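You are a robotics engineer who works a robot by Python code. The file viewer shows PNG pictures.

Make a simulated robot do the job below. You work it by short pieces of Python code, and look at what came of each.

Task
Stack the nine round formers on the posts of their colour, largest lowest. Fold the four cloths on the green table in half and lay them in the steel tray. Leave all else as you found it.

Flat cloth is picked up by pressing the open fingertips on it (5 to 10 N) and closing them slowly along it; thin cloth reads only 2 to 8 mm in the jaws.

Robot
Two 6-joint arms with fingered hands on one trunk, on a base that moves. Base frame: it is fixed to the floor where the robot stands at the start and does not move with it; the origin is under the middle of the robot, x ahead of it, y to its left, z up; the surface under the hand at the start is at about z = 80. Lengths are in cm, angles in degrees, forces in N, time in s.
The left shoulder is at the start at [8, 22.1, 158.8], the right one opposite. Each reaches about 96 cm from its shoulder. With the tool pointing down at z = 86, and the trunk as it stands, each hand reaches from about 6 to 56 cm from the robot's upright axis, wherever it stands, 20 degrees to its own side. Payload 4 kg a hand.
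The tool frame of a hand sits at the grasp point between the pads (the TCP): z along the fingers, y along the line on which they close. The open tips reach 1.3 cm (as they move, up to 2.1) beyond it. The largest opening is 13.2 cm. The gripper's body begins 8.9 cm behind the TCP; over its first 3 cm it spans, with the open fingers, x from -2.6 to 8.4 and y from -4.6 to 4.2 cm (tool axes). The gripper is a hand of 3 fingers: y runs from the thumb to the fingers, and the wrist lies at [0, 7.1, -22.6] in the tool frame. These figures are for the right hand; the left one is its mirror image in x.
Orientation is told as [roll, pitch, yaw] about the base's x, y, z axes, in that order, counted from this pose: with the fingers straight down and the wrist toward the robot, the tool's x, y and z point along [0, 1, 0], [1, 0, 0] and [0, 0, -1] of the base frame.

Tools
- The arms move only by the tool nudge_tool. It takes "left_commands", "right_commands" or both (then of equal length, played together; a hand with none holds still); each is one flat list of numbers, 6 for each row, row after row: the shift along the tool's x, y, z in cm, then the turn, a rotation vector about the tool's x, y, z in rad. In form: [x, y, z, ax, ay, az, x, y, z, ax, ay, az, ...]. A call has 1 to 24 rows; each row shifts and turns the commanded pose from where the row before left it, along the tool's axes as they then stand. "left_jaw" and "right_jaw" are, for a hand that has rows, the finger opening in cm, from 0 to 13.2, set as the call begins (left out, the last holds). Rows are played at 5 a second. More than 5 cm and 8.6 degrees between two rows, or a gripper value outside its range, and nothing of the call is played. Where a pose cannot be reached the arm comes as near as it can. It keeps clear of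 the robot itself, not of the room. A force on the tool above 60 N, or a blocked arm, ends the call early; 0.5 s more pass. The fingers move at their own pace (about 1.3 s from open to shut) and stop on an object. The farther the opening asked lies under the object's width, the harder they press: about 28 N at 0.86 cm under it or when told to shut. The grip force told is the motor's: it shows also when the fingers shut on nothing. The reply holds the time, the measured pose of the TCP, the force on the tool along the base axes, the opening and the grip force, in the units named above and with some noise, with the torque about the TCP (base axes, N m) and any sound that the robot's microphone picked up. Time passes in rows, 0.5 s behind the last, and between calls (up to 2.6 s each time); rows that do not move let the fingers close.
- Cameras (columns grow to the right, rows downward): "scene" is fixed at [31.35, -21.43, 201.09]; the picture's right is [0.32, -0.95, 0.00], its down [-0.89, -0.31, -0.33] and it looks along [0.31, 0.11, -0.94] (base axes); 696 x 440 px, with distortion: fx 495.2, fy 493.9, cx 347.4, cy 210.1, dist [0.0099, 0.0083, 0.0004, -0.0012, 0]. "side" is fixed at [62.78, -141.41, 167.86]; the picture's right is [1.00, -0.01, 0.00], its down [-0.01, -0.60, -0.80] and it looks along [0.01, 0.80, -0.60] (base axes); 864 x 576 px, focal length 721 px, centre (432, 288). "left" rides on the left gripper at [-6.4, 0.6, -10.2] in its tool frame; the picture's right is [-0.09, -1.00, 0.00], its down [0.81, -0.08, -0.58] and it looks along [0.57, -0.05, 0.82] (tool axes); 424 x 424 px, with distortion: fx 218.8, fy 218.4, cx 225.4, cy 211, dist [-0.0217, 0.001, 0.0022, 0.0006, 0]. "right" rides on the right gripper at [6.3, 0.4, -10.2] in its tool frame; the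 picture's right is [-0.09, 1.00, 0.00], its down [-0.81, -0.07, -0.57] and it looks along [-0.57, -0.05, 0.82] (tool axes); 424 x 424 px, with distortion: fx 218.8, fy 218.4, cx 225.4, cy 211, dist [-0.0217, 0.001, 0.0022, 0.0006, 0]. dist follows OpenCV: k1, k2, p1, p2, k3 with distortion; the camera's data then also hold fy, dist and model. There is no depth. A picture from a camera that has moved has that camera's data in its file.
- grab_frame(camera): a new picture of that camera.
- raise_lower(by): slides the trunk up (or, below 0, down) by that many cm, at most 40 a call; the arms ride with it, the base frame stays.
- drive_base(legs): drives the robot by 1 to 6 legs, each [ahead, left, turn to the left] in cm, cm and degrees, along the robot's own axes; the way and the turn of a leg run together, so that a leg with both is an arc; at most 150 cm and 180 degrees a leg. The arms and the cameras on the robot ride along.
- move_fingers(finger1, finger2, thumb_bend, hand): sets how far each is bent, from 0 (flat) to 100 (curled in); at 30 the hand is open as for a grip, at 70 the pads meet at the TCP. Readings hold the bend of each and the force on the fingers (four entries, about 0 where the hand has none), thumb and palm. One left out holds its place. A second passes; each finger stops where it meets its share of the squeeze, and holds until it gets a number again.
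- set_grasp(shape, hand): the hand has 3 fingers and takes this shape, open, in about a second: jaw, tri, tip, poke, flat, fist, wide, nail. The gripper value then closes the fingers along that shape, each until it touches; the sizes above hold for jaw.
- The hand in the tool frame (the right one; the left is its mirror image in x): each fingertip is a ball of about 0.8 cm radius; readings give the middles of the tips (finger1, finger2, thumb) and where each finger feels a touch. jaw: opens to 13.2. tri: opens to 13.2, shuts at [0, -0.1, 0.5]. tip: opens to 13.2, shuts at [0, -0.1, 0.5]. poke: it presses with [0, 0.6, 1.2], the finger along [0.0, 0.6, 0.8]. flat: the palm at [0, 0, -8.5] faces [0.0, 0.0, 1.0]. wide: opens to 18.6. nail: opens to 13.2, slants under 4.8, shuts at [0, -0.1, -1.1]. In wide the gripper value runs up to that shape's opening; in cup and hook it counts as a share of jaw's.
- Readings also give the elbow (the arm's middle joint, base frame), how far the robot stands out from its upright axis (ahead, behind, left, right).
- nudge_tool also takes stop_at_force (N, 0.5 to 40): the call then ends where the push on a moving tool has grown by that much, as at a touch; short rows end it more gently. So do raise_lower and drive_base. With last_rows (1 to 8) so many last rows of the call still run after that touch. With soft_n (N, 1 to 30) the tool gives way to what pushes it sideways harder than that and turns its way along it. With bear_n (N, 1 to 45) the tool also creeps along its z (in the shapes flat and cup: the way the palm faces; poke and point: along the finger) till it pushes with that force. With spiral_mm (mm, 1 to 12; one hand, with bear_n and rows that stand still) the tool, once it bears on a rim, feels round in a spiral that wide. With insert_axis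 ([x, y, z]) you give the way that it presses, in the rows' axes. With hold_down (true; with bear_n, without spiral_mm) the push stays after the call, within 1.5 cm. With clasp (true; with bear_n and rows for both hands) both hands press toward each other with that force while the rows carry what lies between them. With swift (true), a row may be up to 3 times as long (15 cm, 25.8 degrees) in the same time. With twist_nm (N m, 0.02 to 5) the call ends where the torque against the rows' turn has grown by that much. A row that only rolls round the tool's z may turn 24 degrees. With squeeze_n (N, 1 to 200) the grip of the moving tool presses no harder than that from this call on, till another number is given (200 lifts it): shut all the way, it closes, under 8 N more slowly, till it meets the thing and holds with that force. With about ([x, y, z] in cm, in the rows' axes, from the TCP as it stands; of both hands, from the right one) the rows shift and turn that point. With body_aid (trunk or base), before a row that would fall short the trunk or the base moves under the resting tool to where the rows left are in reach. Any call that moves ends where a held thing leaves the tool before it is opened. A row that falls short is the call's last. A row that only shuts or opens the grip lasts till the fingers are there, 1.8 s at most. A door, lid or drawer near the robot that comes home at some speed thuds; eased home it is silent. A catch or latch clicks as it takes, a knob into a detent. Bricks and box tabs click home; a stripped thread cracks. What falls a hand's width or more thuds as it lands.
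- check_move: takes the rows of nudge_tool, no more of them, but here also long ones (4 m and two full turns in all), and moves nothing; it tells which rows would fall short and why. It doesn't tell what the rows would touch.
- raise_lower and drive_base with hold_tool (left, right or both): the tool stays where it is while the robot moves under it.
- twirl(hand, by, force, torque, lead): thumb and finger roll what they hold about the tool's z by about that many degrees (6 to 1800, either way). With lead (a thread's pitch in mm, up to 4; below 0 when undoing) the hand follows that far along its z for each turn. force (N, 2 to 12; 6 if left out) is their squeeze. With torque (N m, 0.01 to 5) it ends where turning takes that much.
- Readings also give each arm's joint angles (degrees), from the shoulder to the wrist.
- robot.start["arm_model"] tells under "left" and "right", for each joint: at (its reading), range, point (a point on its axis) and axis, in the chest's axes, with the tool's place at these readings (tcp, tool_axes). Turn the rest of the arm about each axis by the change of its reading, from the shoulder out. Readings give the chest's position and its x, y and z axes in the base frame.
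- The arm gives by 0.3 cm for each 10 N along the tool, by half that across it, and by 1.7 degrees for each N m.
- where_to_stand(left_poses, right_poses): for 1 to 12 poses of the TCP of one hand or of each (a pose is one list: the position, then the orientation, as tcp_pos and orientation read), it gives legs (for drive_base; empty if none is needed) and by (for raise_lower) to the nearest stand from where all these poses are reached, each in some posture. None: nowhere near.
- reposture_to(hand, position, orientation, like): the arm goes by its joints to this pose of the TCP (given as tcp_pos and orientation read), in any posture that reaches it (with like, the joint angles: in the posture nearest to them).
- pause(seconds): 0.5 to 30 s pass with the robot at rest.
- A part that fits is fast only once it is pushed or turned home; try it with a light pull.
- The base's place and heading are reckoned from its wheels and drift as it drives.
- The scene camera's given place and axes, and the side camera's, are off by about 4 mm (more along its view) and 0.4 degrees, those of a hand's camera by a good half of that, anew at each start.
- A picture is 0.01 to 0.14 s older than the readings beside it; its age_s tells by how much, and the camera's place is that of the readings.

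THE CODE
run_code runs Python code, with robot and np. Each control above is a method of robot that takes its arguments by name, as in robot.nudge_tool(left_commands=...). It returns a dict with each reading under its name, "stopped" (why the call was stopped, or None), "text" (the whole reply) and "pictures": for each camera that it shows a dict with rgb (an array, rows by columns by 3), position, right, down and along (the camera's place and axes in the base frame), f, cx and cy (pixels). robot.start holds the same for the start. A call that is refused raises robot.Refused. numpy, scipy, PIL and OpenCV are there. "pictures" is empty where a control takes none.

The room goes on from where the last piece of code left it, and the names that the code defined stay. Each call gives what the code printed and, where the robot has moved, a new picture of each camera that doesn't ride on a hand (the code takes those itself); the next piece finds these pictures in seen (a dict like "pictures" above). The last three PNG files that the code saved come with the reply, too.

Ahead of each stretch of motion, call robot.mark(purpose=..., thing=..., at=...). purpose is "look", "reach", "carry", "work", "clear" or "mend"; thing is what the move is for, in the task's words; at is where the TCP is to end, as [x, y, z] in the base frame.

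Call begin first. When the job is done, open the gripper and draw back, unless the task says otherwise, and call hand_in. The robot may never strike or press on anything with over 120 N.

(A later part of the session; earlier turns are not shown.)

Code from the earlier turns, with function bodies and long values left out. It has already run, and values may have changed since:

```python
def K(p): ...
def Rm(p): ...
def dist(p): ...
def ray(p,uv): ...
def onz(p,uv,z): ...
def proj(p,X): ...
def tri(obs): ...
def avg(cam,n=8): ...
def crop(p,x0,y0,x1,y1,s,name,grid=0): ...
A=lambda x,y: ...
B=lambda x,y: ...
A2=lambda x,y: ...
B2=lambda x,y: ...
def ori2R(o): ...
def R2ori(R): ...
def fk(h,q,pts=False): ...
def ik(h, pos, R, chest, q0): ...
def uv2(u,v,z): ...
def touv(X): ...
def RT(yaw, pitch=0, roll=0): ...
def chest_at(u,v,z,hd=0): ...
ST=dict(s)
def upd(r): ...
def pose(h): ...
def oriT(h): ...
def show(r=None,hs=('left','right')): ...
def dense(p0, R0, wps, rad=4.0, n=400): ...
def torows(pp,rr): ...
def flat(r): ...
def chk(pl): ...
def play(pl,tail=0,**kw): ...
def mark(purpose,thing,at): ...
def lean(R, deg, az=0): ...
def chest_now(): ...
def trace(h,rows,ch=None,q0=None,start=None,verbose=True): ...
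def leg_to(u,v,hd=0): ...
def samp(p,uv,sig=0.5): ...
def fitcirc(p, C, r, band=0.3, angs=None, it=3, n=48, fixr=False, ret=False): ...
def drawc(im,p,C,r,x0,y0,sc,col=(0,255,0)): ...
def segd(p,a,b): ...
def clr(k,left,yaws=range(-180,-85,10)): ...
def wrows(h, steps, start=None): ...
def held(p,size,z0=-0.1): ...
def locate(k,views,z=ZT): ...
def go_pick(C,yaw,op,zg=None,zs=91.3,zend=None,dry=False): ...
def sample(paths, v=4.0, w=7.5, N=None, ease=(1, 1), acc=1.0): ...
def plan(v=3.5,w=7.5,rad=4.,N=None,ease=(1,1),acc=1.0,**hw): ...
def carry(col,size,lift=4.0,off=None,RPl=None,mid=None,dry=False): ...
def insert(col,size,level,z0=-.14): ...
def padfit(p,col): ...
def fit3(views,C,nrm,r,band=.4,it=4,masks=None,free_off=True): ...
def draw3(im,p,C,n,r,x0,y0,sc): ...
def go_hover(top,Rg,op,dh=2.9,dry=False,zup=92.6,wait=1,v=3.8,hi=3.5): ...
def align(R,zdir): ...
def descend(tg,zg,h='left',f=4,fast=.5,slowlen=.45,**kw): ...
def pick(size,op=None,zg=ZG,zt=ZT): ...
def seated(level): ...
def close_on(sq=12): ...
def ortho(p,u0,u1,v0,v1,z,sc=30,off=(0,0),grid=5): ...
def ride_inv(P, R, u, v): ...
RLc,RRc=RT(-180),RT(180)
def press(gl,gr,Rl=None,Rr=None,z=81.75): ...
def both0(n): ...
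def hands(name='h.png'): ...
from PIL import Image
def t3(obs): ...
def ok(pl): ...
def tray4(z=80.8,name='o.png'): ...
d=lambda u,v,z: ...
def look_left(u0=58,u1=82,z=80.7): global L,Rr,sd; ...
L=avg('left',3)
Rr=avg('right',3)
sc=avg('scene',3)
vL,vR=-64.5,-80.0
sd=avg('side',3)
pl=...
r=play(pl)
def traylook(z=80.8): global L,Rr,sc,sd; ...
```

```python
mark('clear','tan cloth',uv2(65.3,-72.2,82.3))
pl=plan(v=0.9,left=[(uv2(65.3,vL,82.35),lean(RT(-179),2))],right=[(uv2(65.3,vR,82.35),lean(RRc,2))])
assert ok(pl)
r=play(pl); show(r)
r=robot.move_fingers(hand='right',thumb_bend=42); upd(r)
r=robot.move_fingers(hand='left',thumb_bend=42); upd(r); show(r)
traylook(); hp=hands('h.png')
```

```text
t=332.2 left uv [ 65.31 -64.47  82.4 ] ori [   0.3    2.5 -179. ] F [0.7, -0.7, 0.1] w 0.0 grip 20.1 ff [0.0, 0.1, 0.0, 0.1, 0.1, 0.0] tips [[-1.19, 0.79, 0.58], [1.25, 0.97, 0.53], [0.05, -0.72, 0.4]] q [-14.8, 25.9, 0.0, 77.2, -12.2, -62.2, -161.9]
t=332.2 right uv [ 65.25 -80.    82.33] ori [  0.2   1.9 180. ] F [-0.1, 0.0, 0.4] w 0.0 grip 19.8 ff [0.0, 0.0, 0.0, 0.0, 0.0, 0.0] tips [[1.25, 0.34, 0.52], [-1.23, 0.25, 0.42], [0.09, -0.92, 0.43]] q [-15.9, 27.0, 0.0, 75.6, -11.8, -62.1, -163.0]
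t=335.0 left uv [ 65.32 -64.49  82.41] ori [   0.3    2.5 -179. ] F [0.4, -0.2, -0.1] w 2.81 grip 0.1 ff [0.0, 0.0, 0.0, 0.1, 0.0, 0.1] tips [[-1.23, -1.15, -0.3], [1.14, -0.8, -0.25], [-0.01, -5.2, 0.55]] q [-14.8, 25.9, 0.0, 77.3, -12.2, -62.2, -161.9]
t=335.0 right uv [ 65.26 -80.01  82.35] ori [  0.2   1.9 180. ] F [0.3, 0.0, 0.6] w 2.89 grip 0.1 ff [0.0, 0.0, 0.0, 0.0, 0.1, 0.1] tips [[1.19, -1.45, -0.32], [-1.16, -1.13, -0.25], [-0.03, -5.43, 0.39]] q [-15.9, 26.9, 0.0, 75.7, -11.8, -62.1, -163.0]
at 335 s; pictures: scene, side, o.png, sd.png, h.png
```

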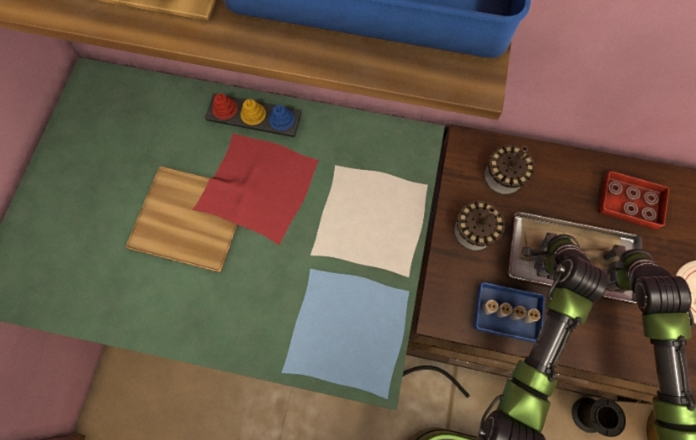

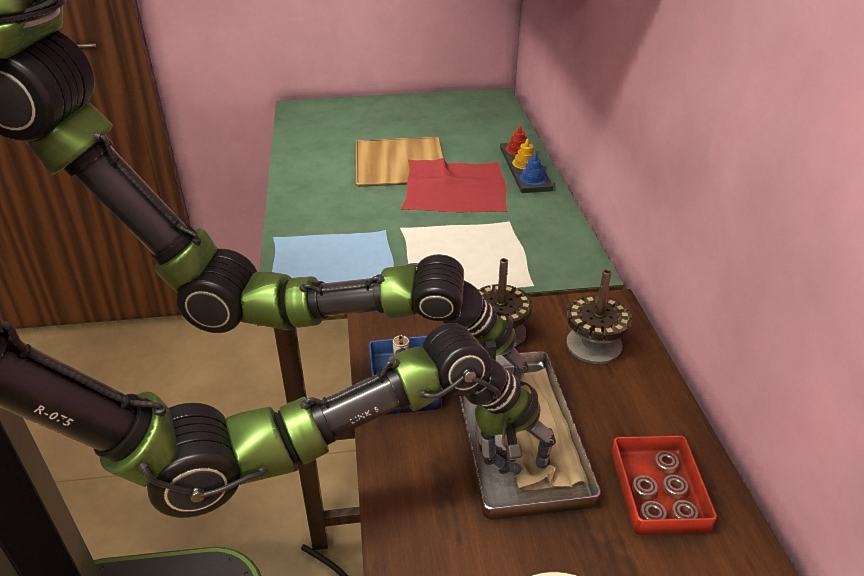

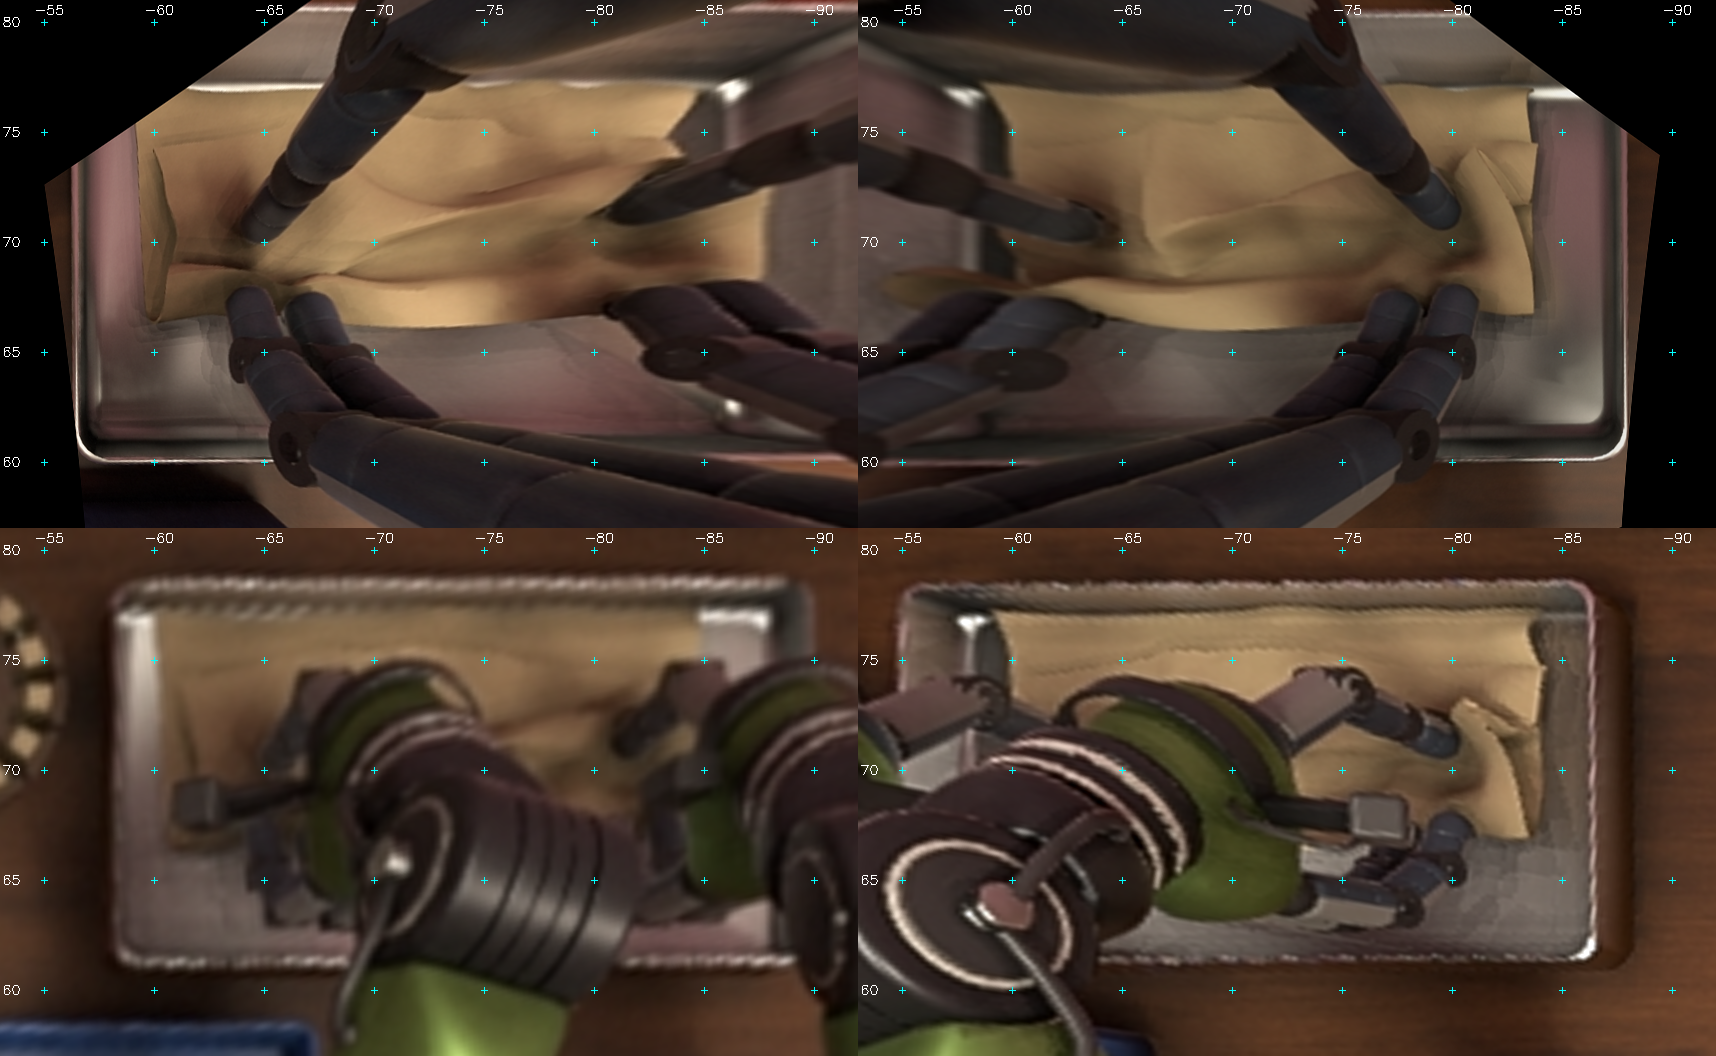

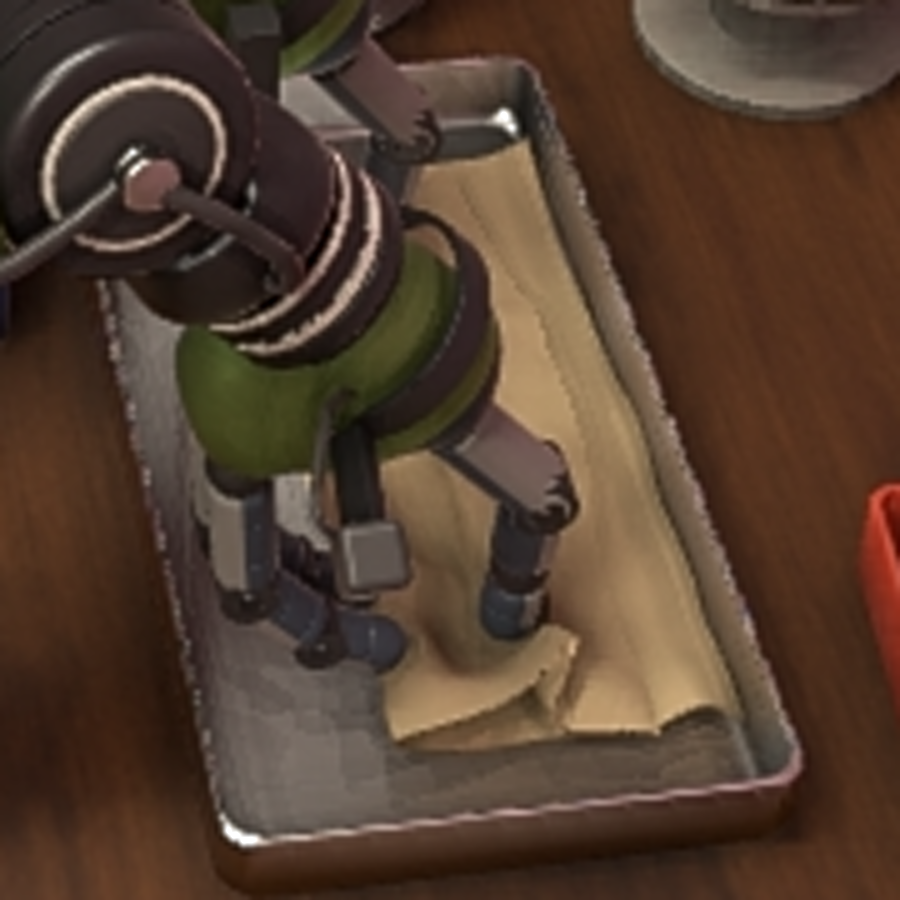

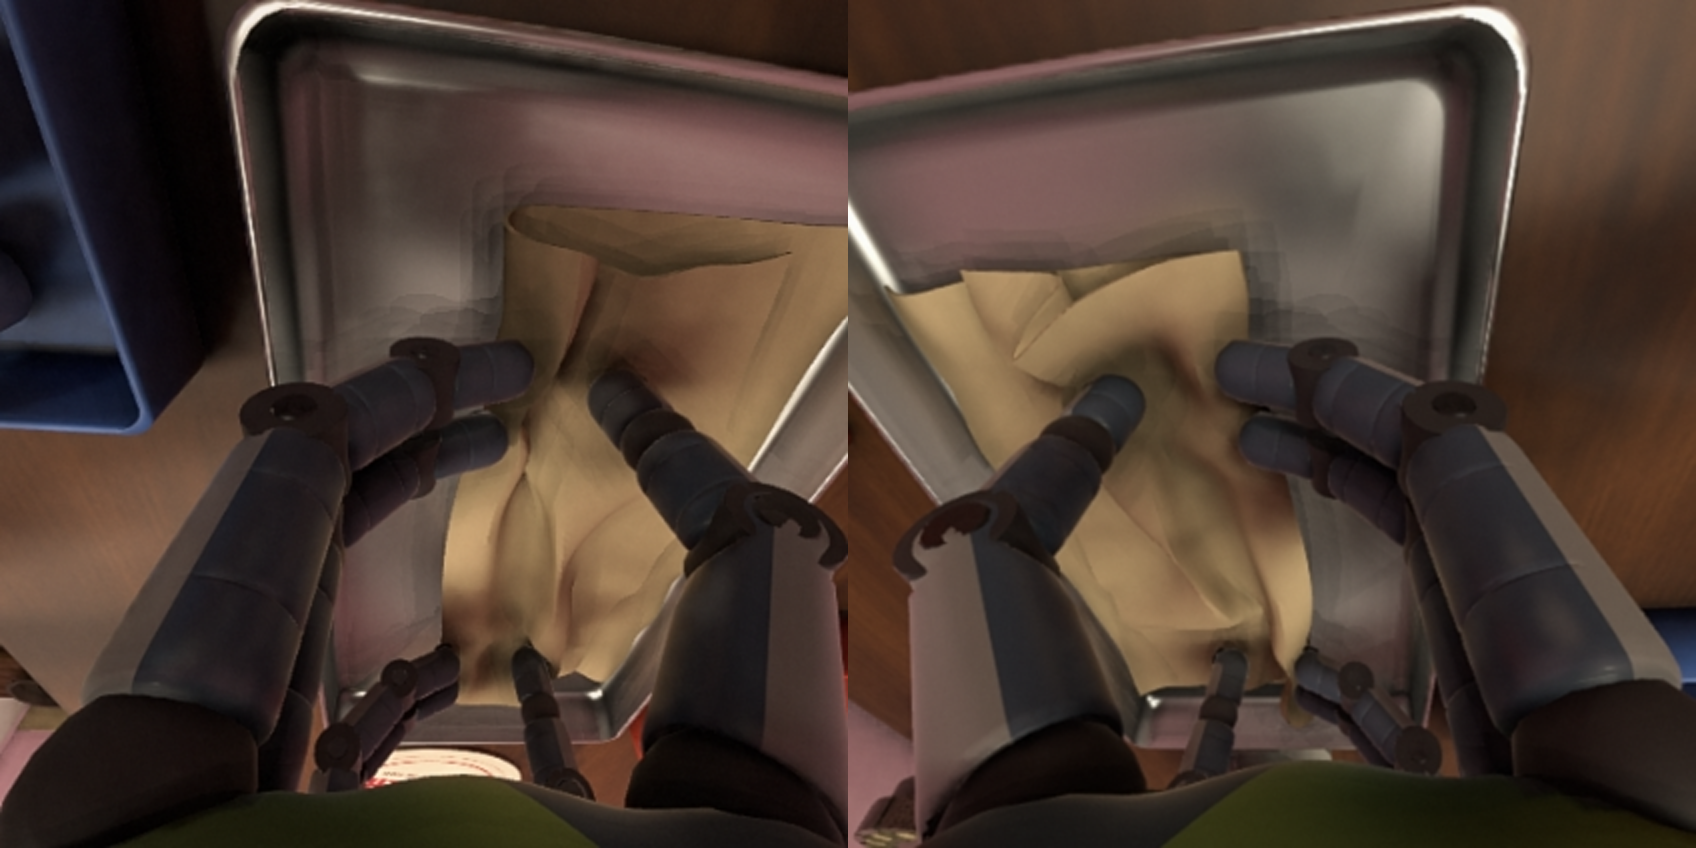

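```python
mark('clear','tan cloth',uv2(63,-72.2,93))
pl=plan(v=2.0,rad=2,left=[(uv2(64.6,vL,86),None),(uv2(63,vL,93),lean(RLc,12))],right=[(uv2(64.6,vR,86),None),(uv2(63,vR,93),lean(RRc,12))])
r=play(pl); show(r)
traylook(); hp=hands('h.png')
```

```text
STOPPED: stopped in row 3 (right hand): the held thing left the tool; the commanded pose is now the measured one
t=336.0 left uv [ 65.16 -64.48  83.16] ori [   0.2    2.9 -179. ] F [-0.1, 0.0, -0.1] w 3.07 grip 0.1 ff [0.0, 0.1, 0.1, 0.0, 0.0, 0.1] tips [[-1.23, -1.15, -0.3], [1.14, -0.8, -0.25], [-0.04, -5.49, 0.51]] q [-14.9, 25.5, 0.0, 79.1, -12.4, -63.3, -162.1]
t=336.0 right uv [ 65.18 -79.96  83.06] ori [  0.1   2.4 180. ] F [0.3, 0.0, -0.4] w 2.89 grip 0.0 ff [0.1, 0.0, 0.1, 0.1, 0.0, 0.0] tips [[1.19, -1.45, -0.32], [-1.16, -1.13, -0.25], [-0.03, -5.43, 0.39]] q [-16.0, 26.6, 0.0, 77.4, -11.8, -63.0, -163.1]
at 336 s; pictures: scene, side, o.png, sd.png, h.png
```

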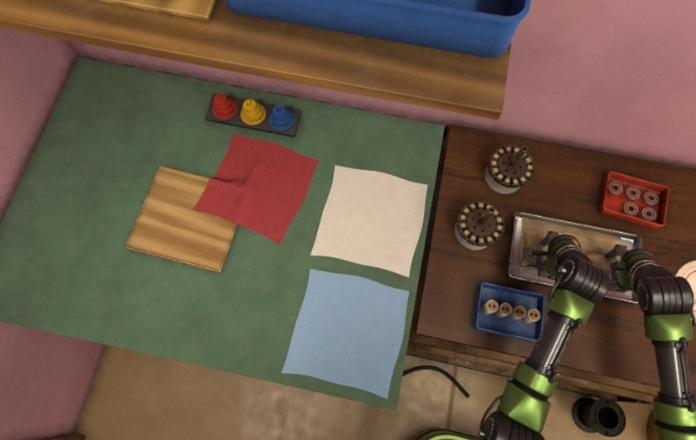

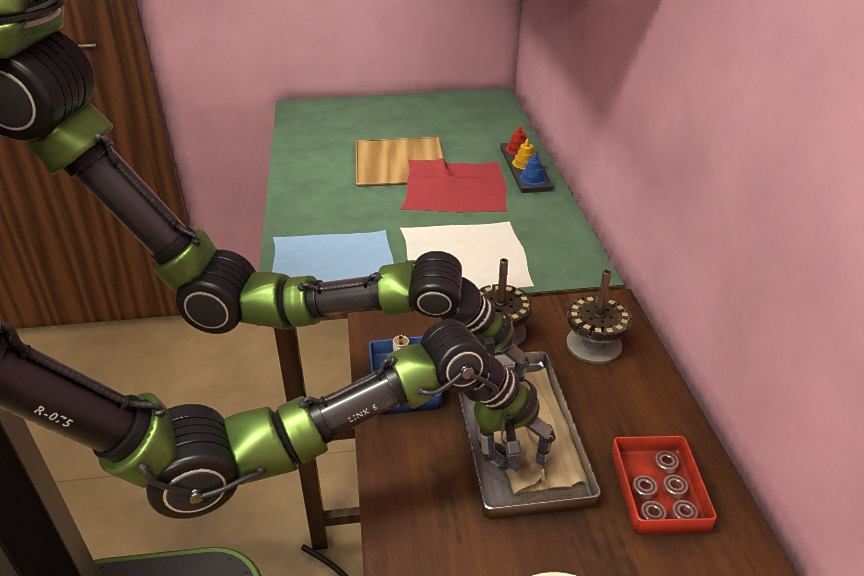

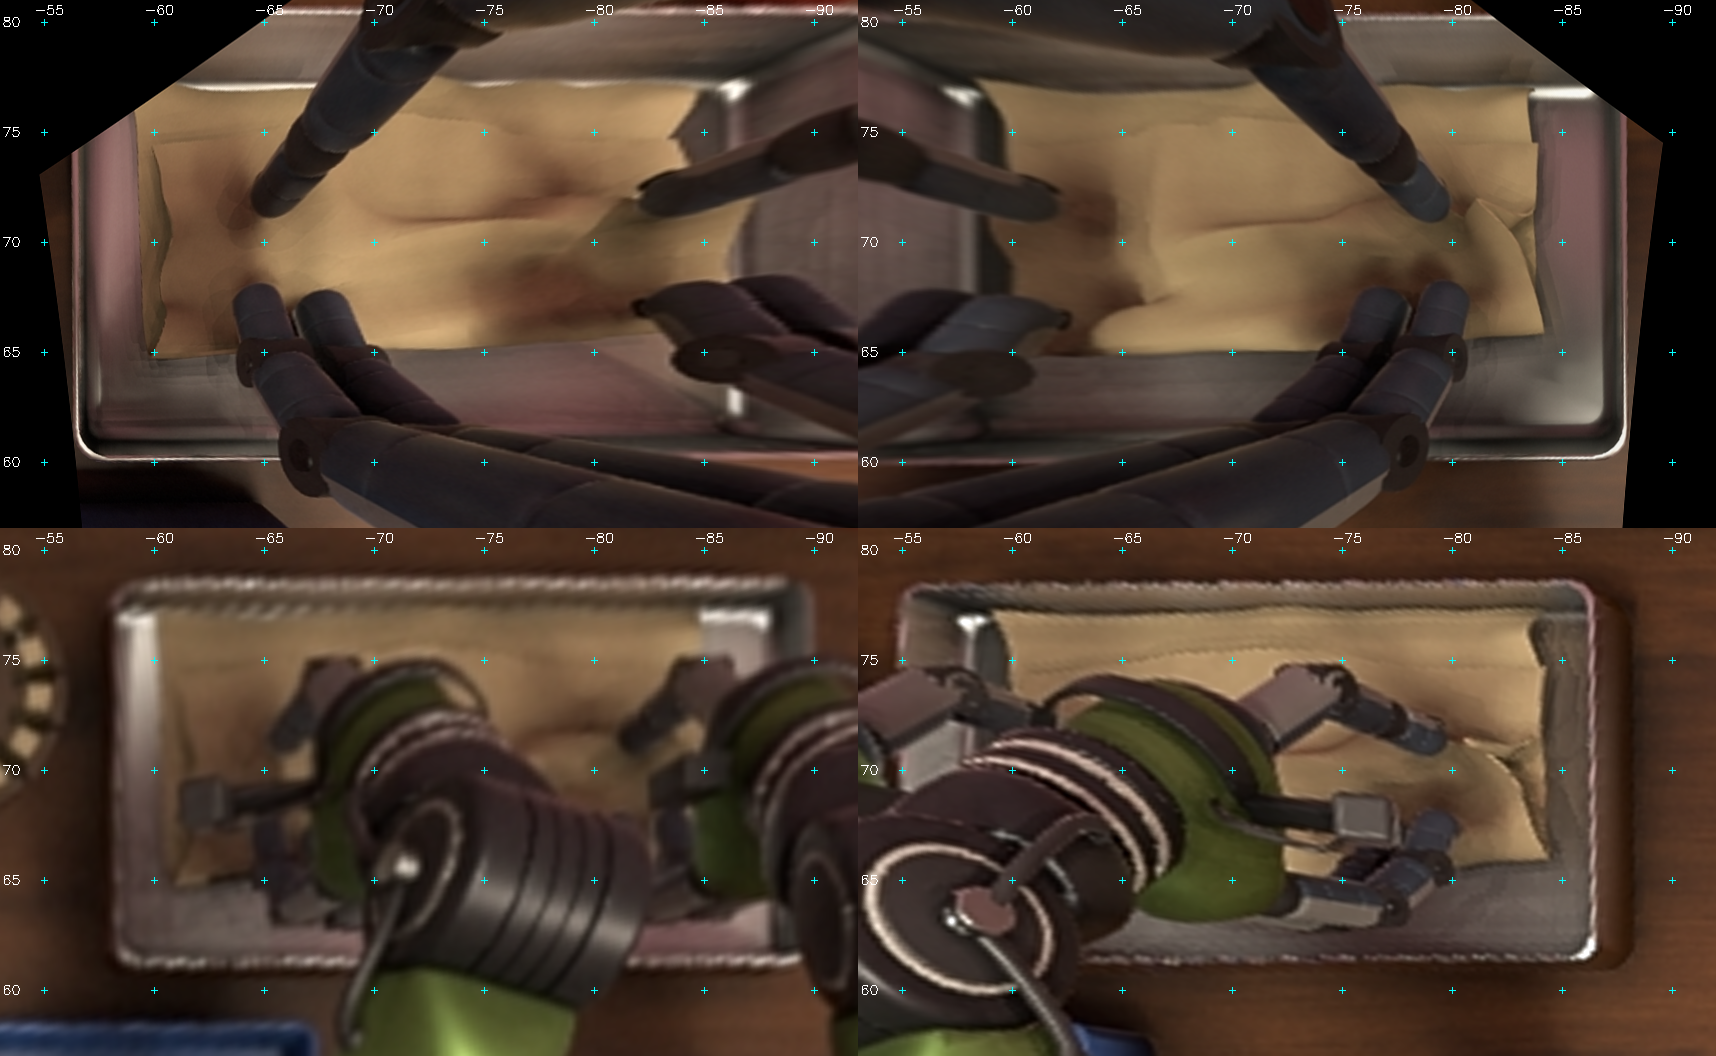

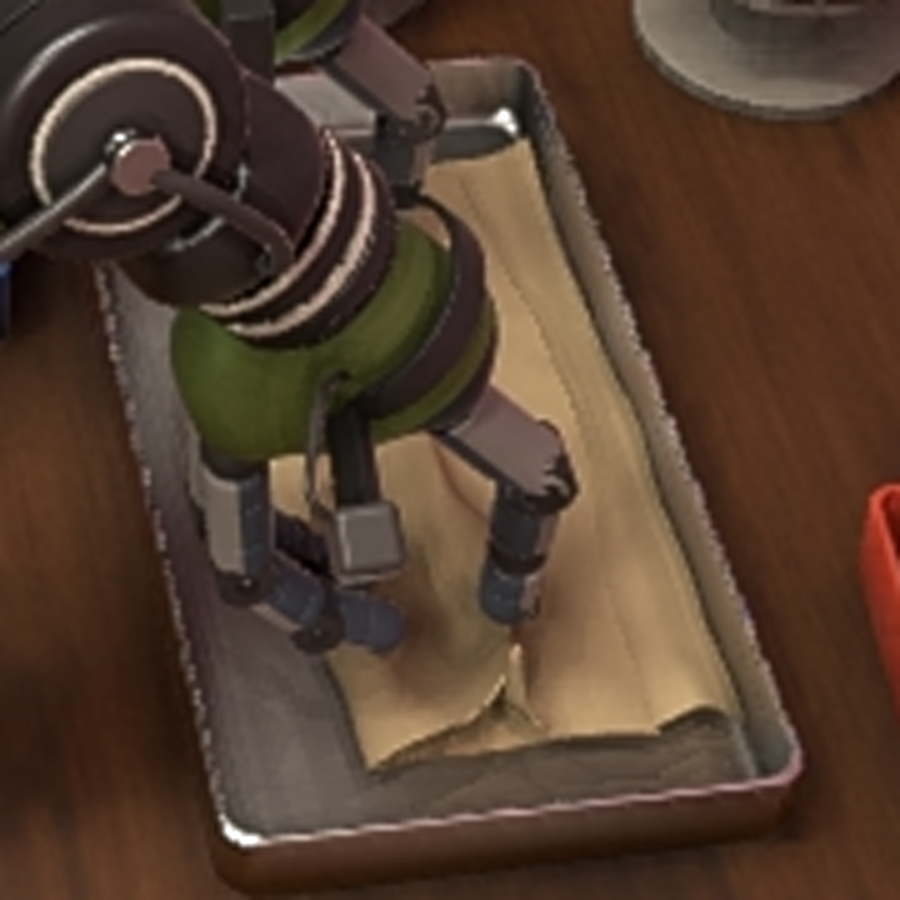

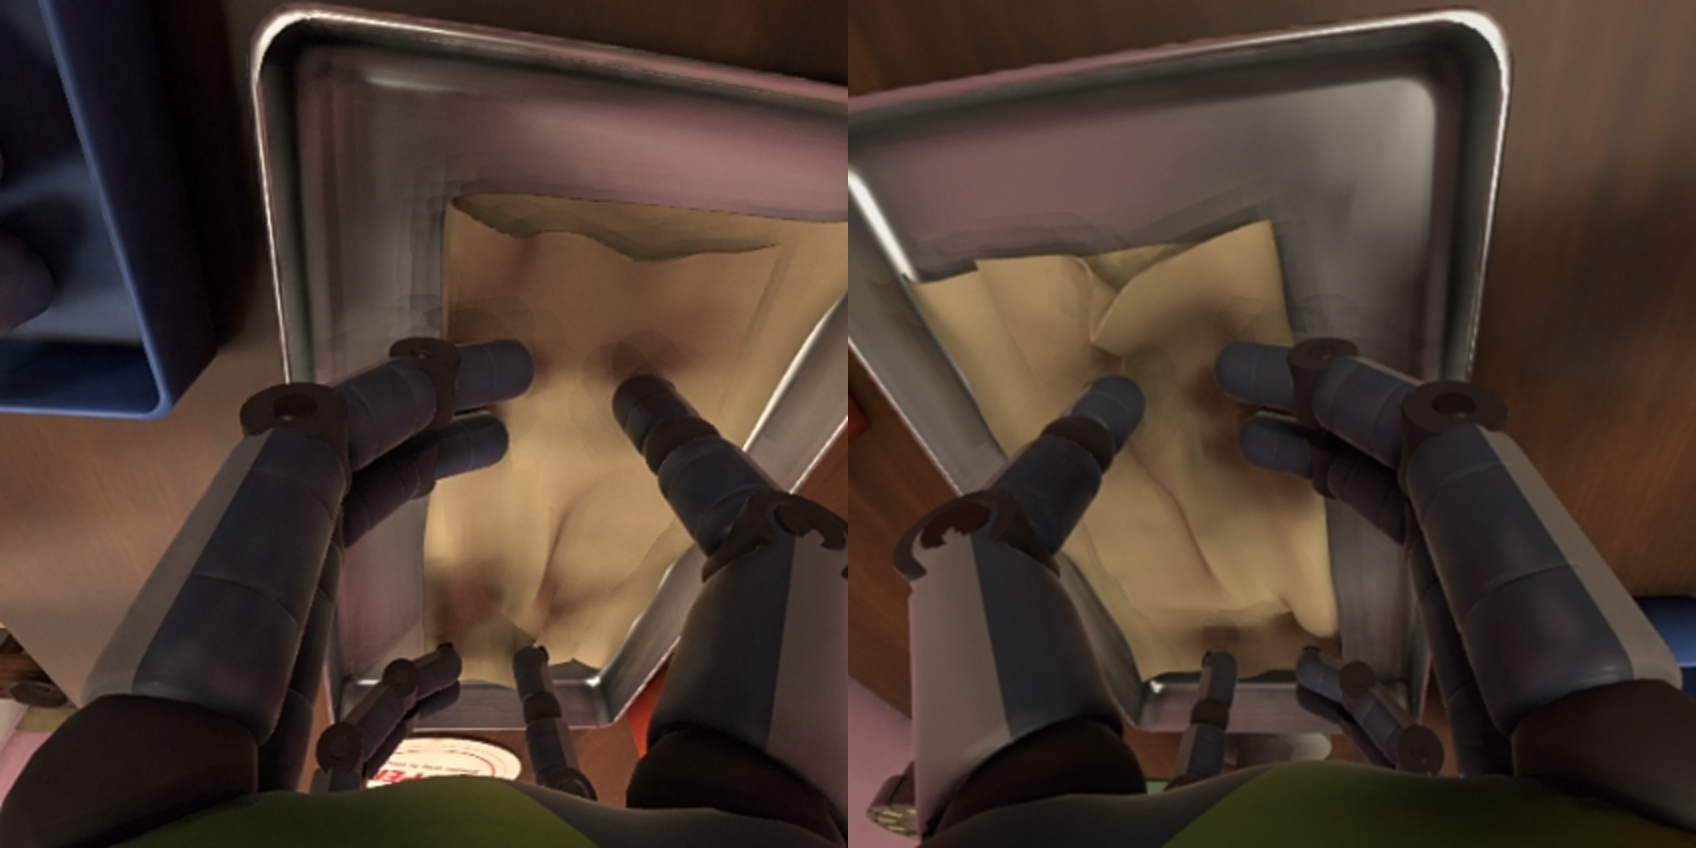

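```python
pl=plan(v=2.2,rad=2,left=[(uv2(64.8,vL,86.5),None),(uv2(63,vL,93),lean(RLc,12))],right=[(uv2(64.8,vR,86.5),None),(uv2(63,vR,93),lean(RRc,12))])
r=play(pl); show(r)
traylook(); hp=hands('h.png')
```

```text
t=337.9 left uv [ 62.95 -64.46  93.1 ] ori [  0.   12.1 180. ] F [0.5, 0.3, -0.7] w 3.07 grip 0.0 ff [0.0, 0.0, 0.1, 0.0, 0.0, 0.1] tips [[-1.23, -1.15, -0.3], [1.14, -0.8, -0.25], [-0.04, -5.49, 0.51]] q [-16.6, 21.2, 0.0, 100.4, -14.2, -71.1, -164.7]
t=337.9 right uv [ 62.95 -80.    93.07] ori [ -0.1  12.  179.9] F [-0.9, -0.6, -0.9] w 2.89 grip 0.1 ff [0.0, 0.0, 0.1, 0.0, 0.0, 0.0] tips [[1.19, -1.45, -0.32], [-1.16, -1.13, -0.25], [-0.03, -5.43, 0.39]] q [-17.7, 21.8, 0.0, 99.4, -14.3, -70.8, -164.3]
at 338 s; pictures: scene, side, o.png, sd.png, h.png
```

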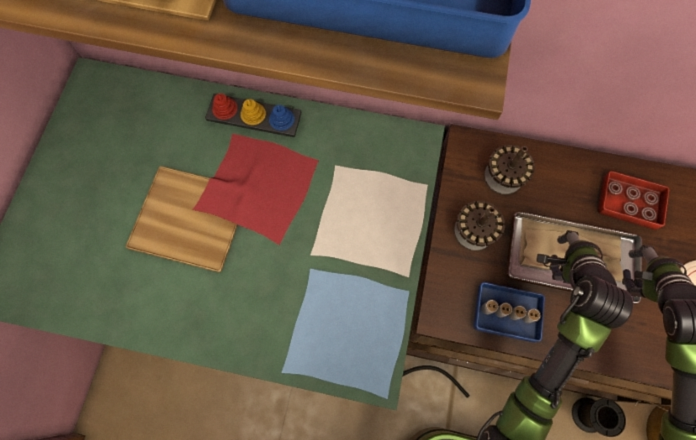

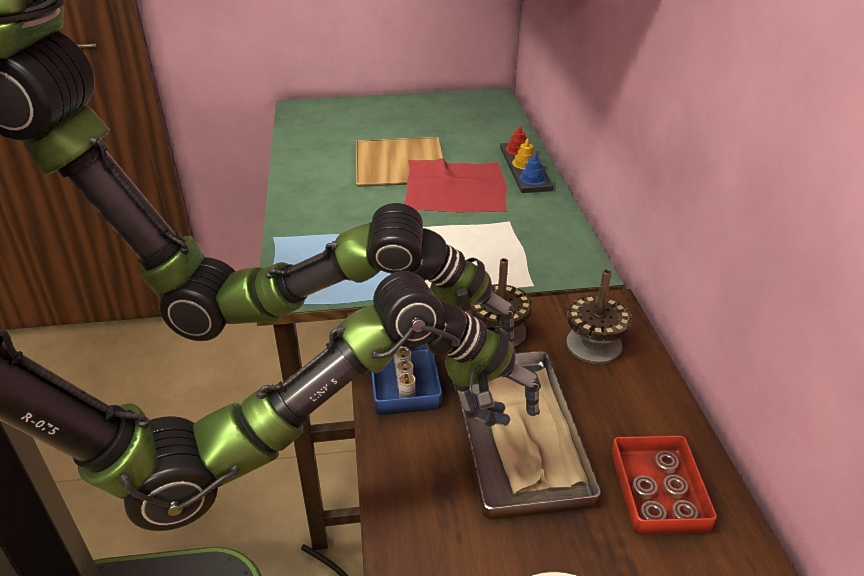

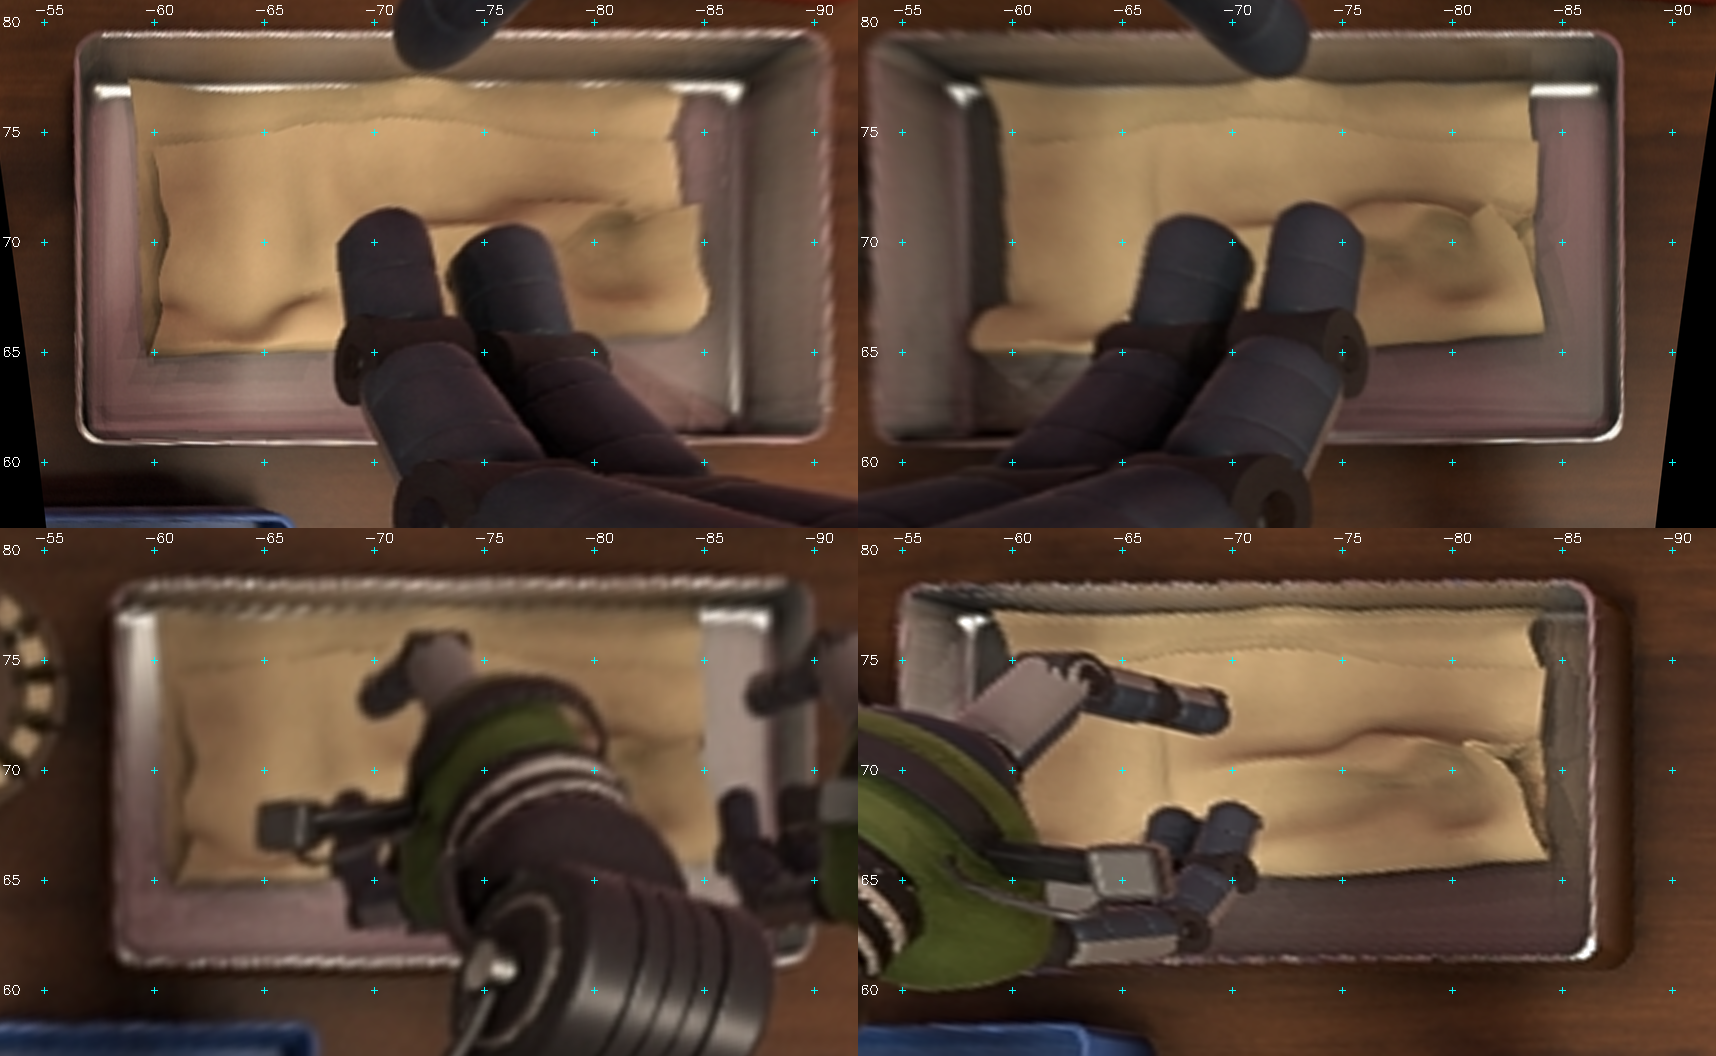

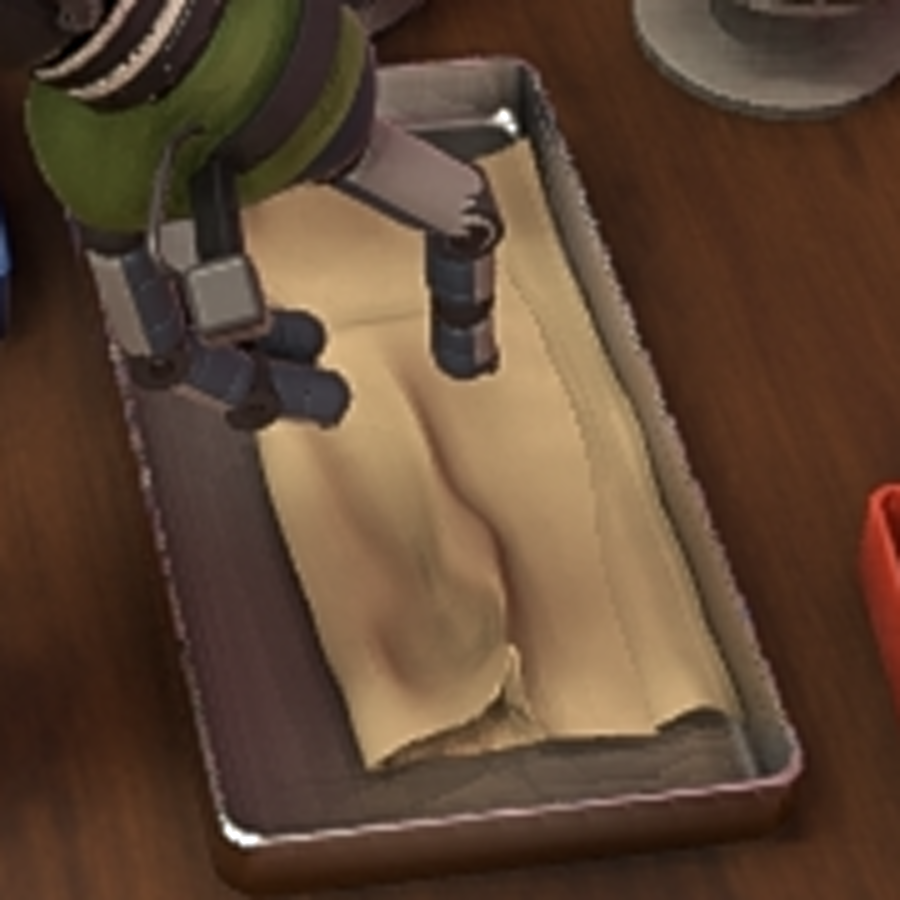

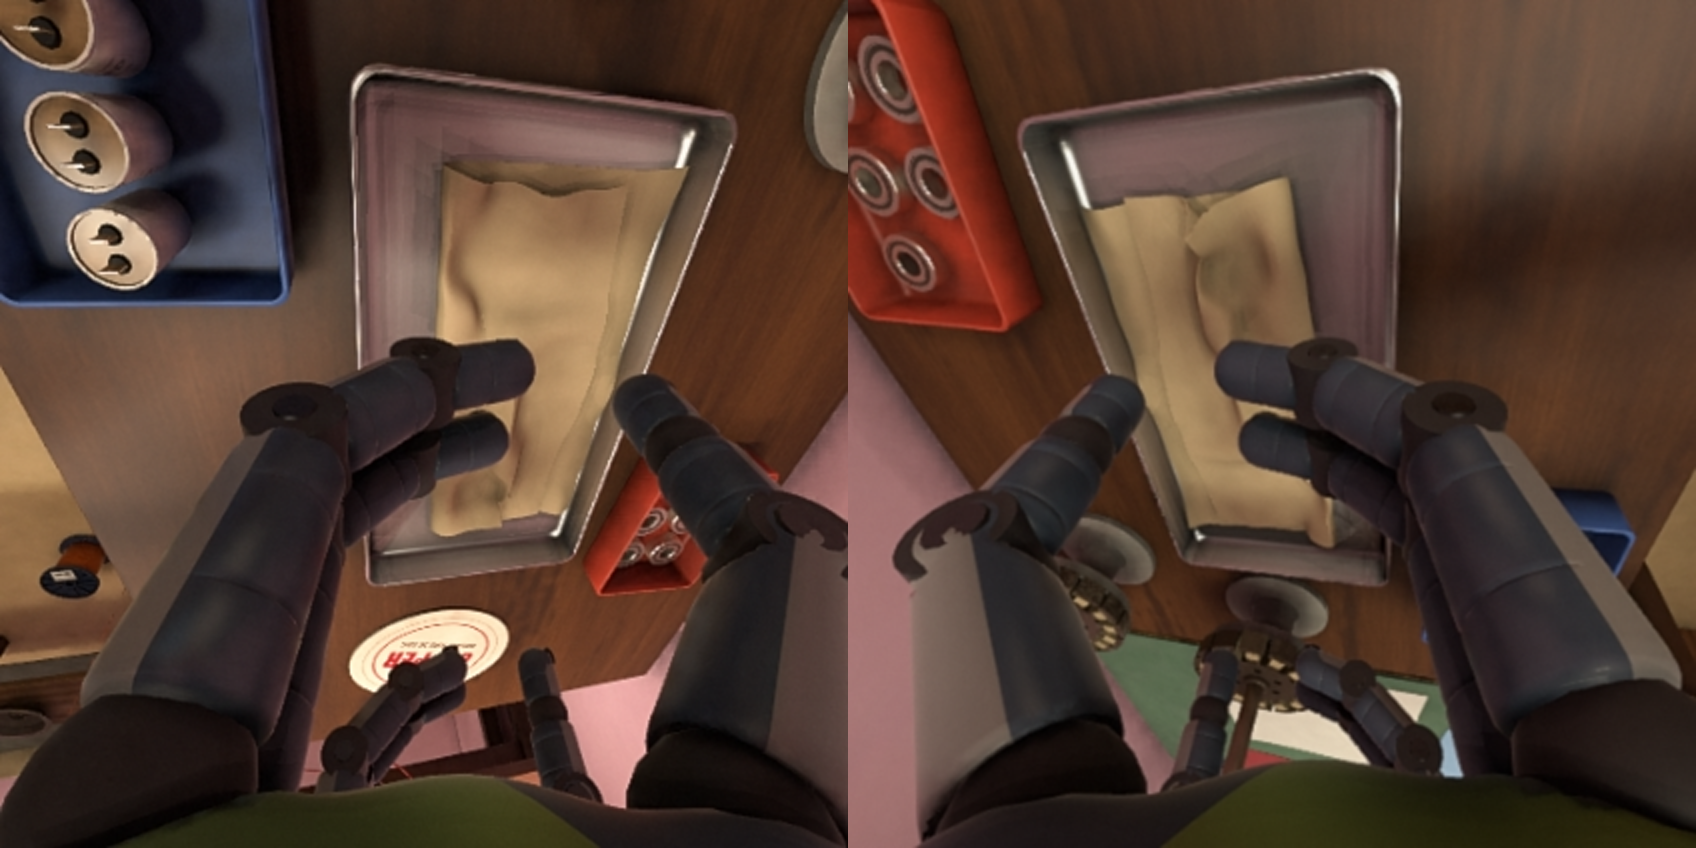

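```python
mark('reach','white cloth',uv2(69,-22.4,86))
bu,bv=touv(np.r_[ST['robot x, y, heading'][:2],0])[:2]; print(bu,bv)
pl=plan(v=2.5,left=[(uv2(62,bv+8,100),lean(RLc,8))],right=[(uv2(62,bv-8,100),lean(RRc,8))])
assert ok(pl)
r=play(pl,left_jaw=5.0,right_jaw=5.0)
leg=leg_to(-3,-22.2); print(leg)
r=robot.drive_base(legs=[leg]); upd(r); show(r); print(r['robot x, y, heading'], r['stopped'])
L=avg('left',3); Rr=avg('right',3); sc=avg('scene',3); sd=avg('side',3)
def view4(u0,u1,v0,v1,z=80.25,s=22,name='o.png'):
    a=ortho(L,u0,u1,v0,v1,z,sc=s); b=ortho(Rr,u0,u1,v0,v1,z,sc=s); c=ortho(sc,u0,u1,v0,v1,z,sc=s); d_=ortho(sd,u0,u1,v0,v1,z,sc=s)
    Image.fromarray(np.vstack([np.hstack([a,b]),np.hstack([c,d_])]).astype(np.uint8)).save(name)
view4(53,86,-40,-5)
```

```text
-3.412184220359035 -72.41645530434593
[0.06, 50.22, 0.8]
t=342.6 left uv [ 62.35 -13.86  99.97] ori [   0.     8.1 -179.4] F [0.2, 0.4, -0.5] w 5.04 grip 0.0 ff [0.1, 0.0, 0.1, 0.1, 0.1, 0.0] tips [[-1.21, 3.29, 0.45], [1.2, 3.32, 0.53], [-0.02, -3.42, 0.43]] q [-16.4, 27.6, 0.0, 104.5, -12.4, -85.2, -167.5]
t=342.6 right uv [ 62.5  -29.86  99.97] ori [  -0.1    8.1 -179.4] F [-0.6, 0.4, -0.9] w 4.99 grip 0.0 ff [0.0, 0.0, 0.0, 0.0, 0.0, 0.0] tips [[1.19, 3.28, 0.49], [-1.17, 3.28, 0.59], [-0.01, -3.47, 0.4]] q [-17.1, 28.1, 0.0, 103.8, -12.4, -85.0, -167.6]
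[-0.26, -22.52, 6.9] None
at 343 s; pictures: scene, side, o.png
```

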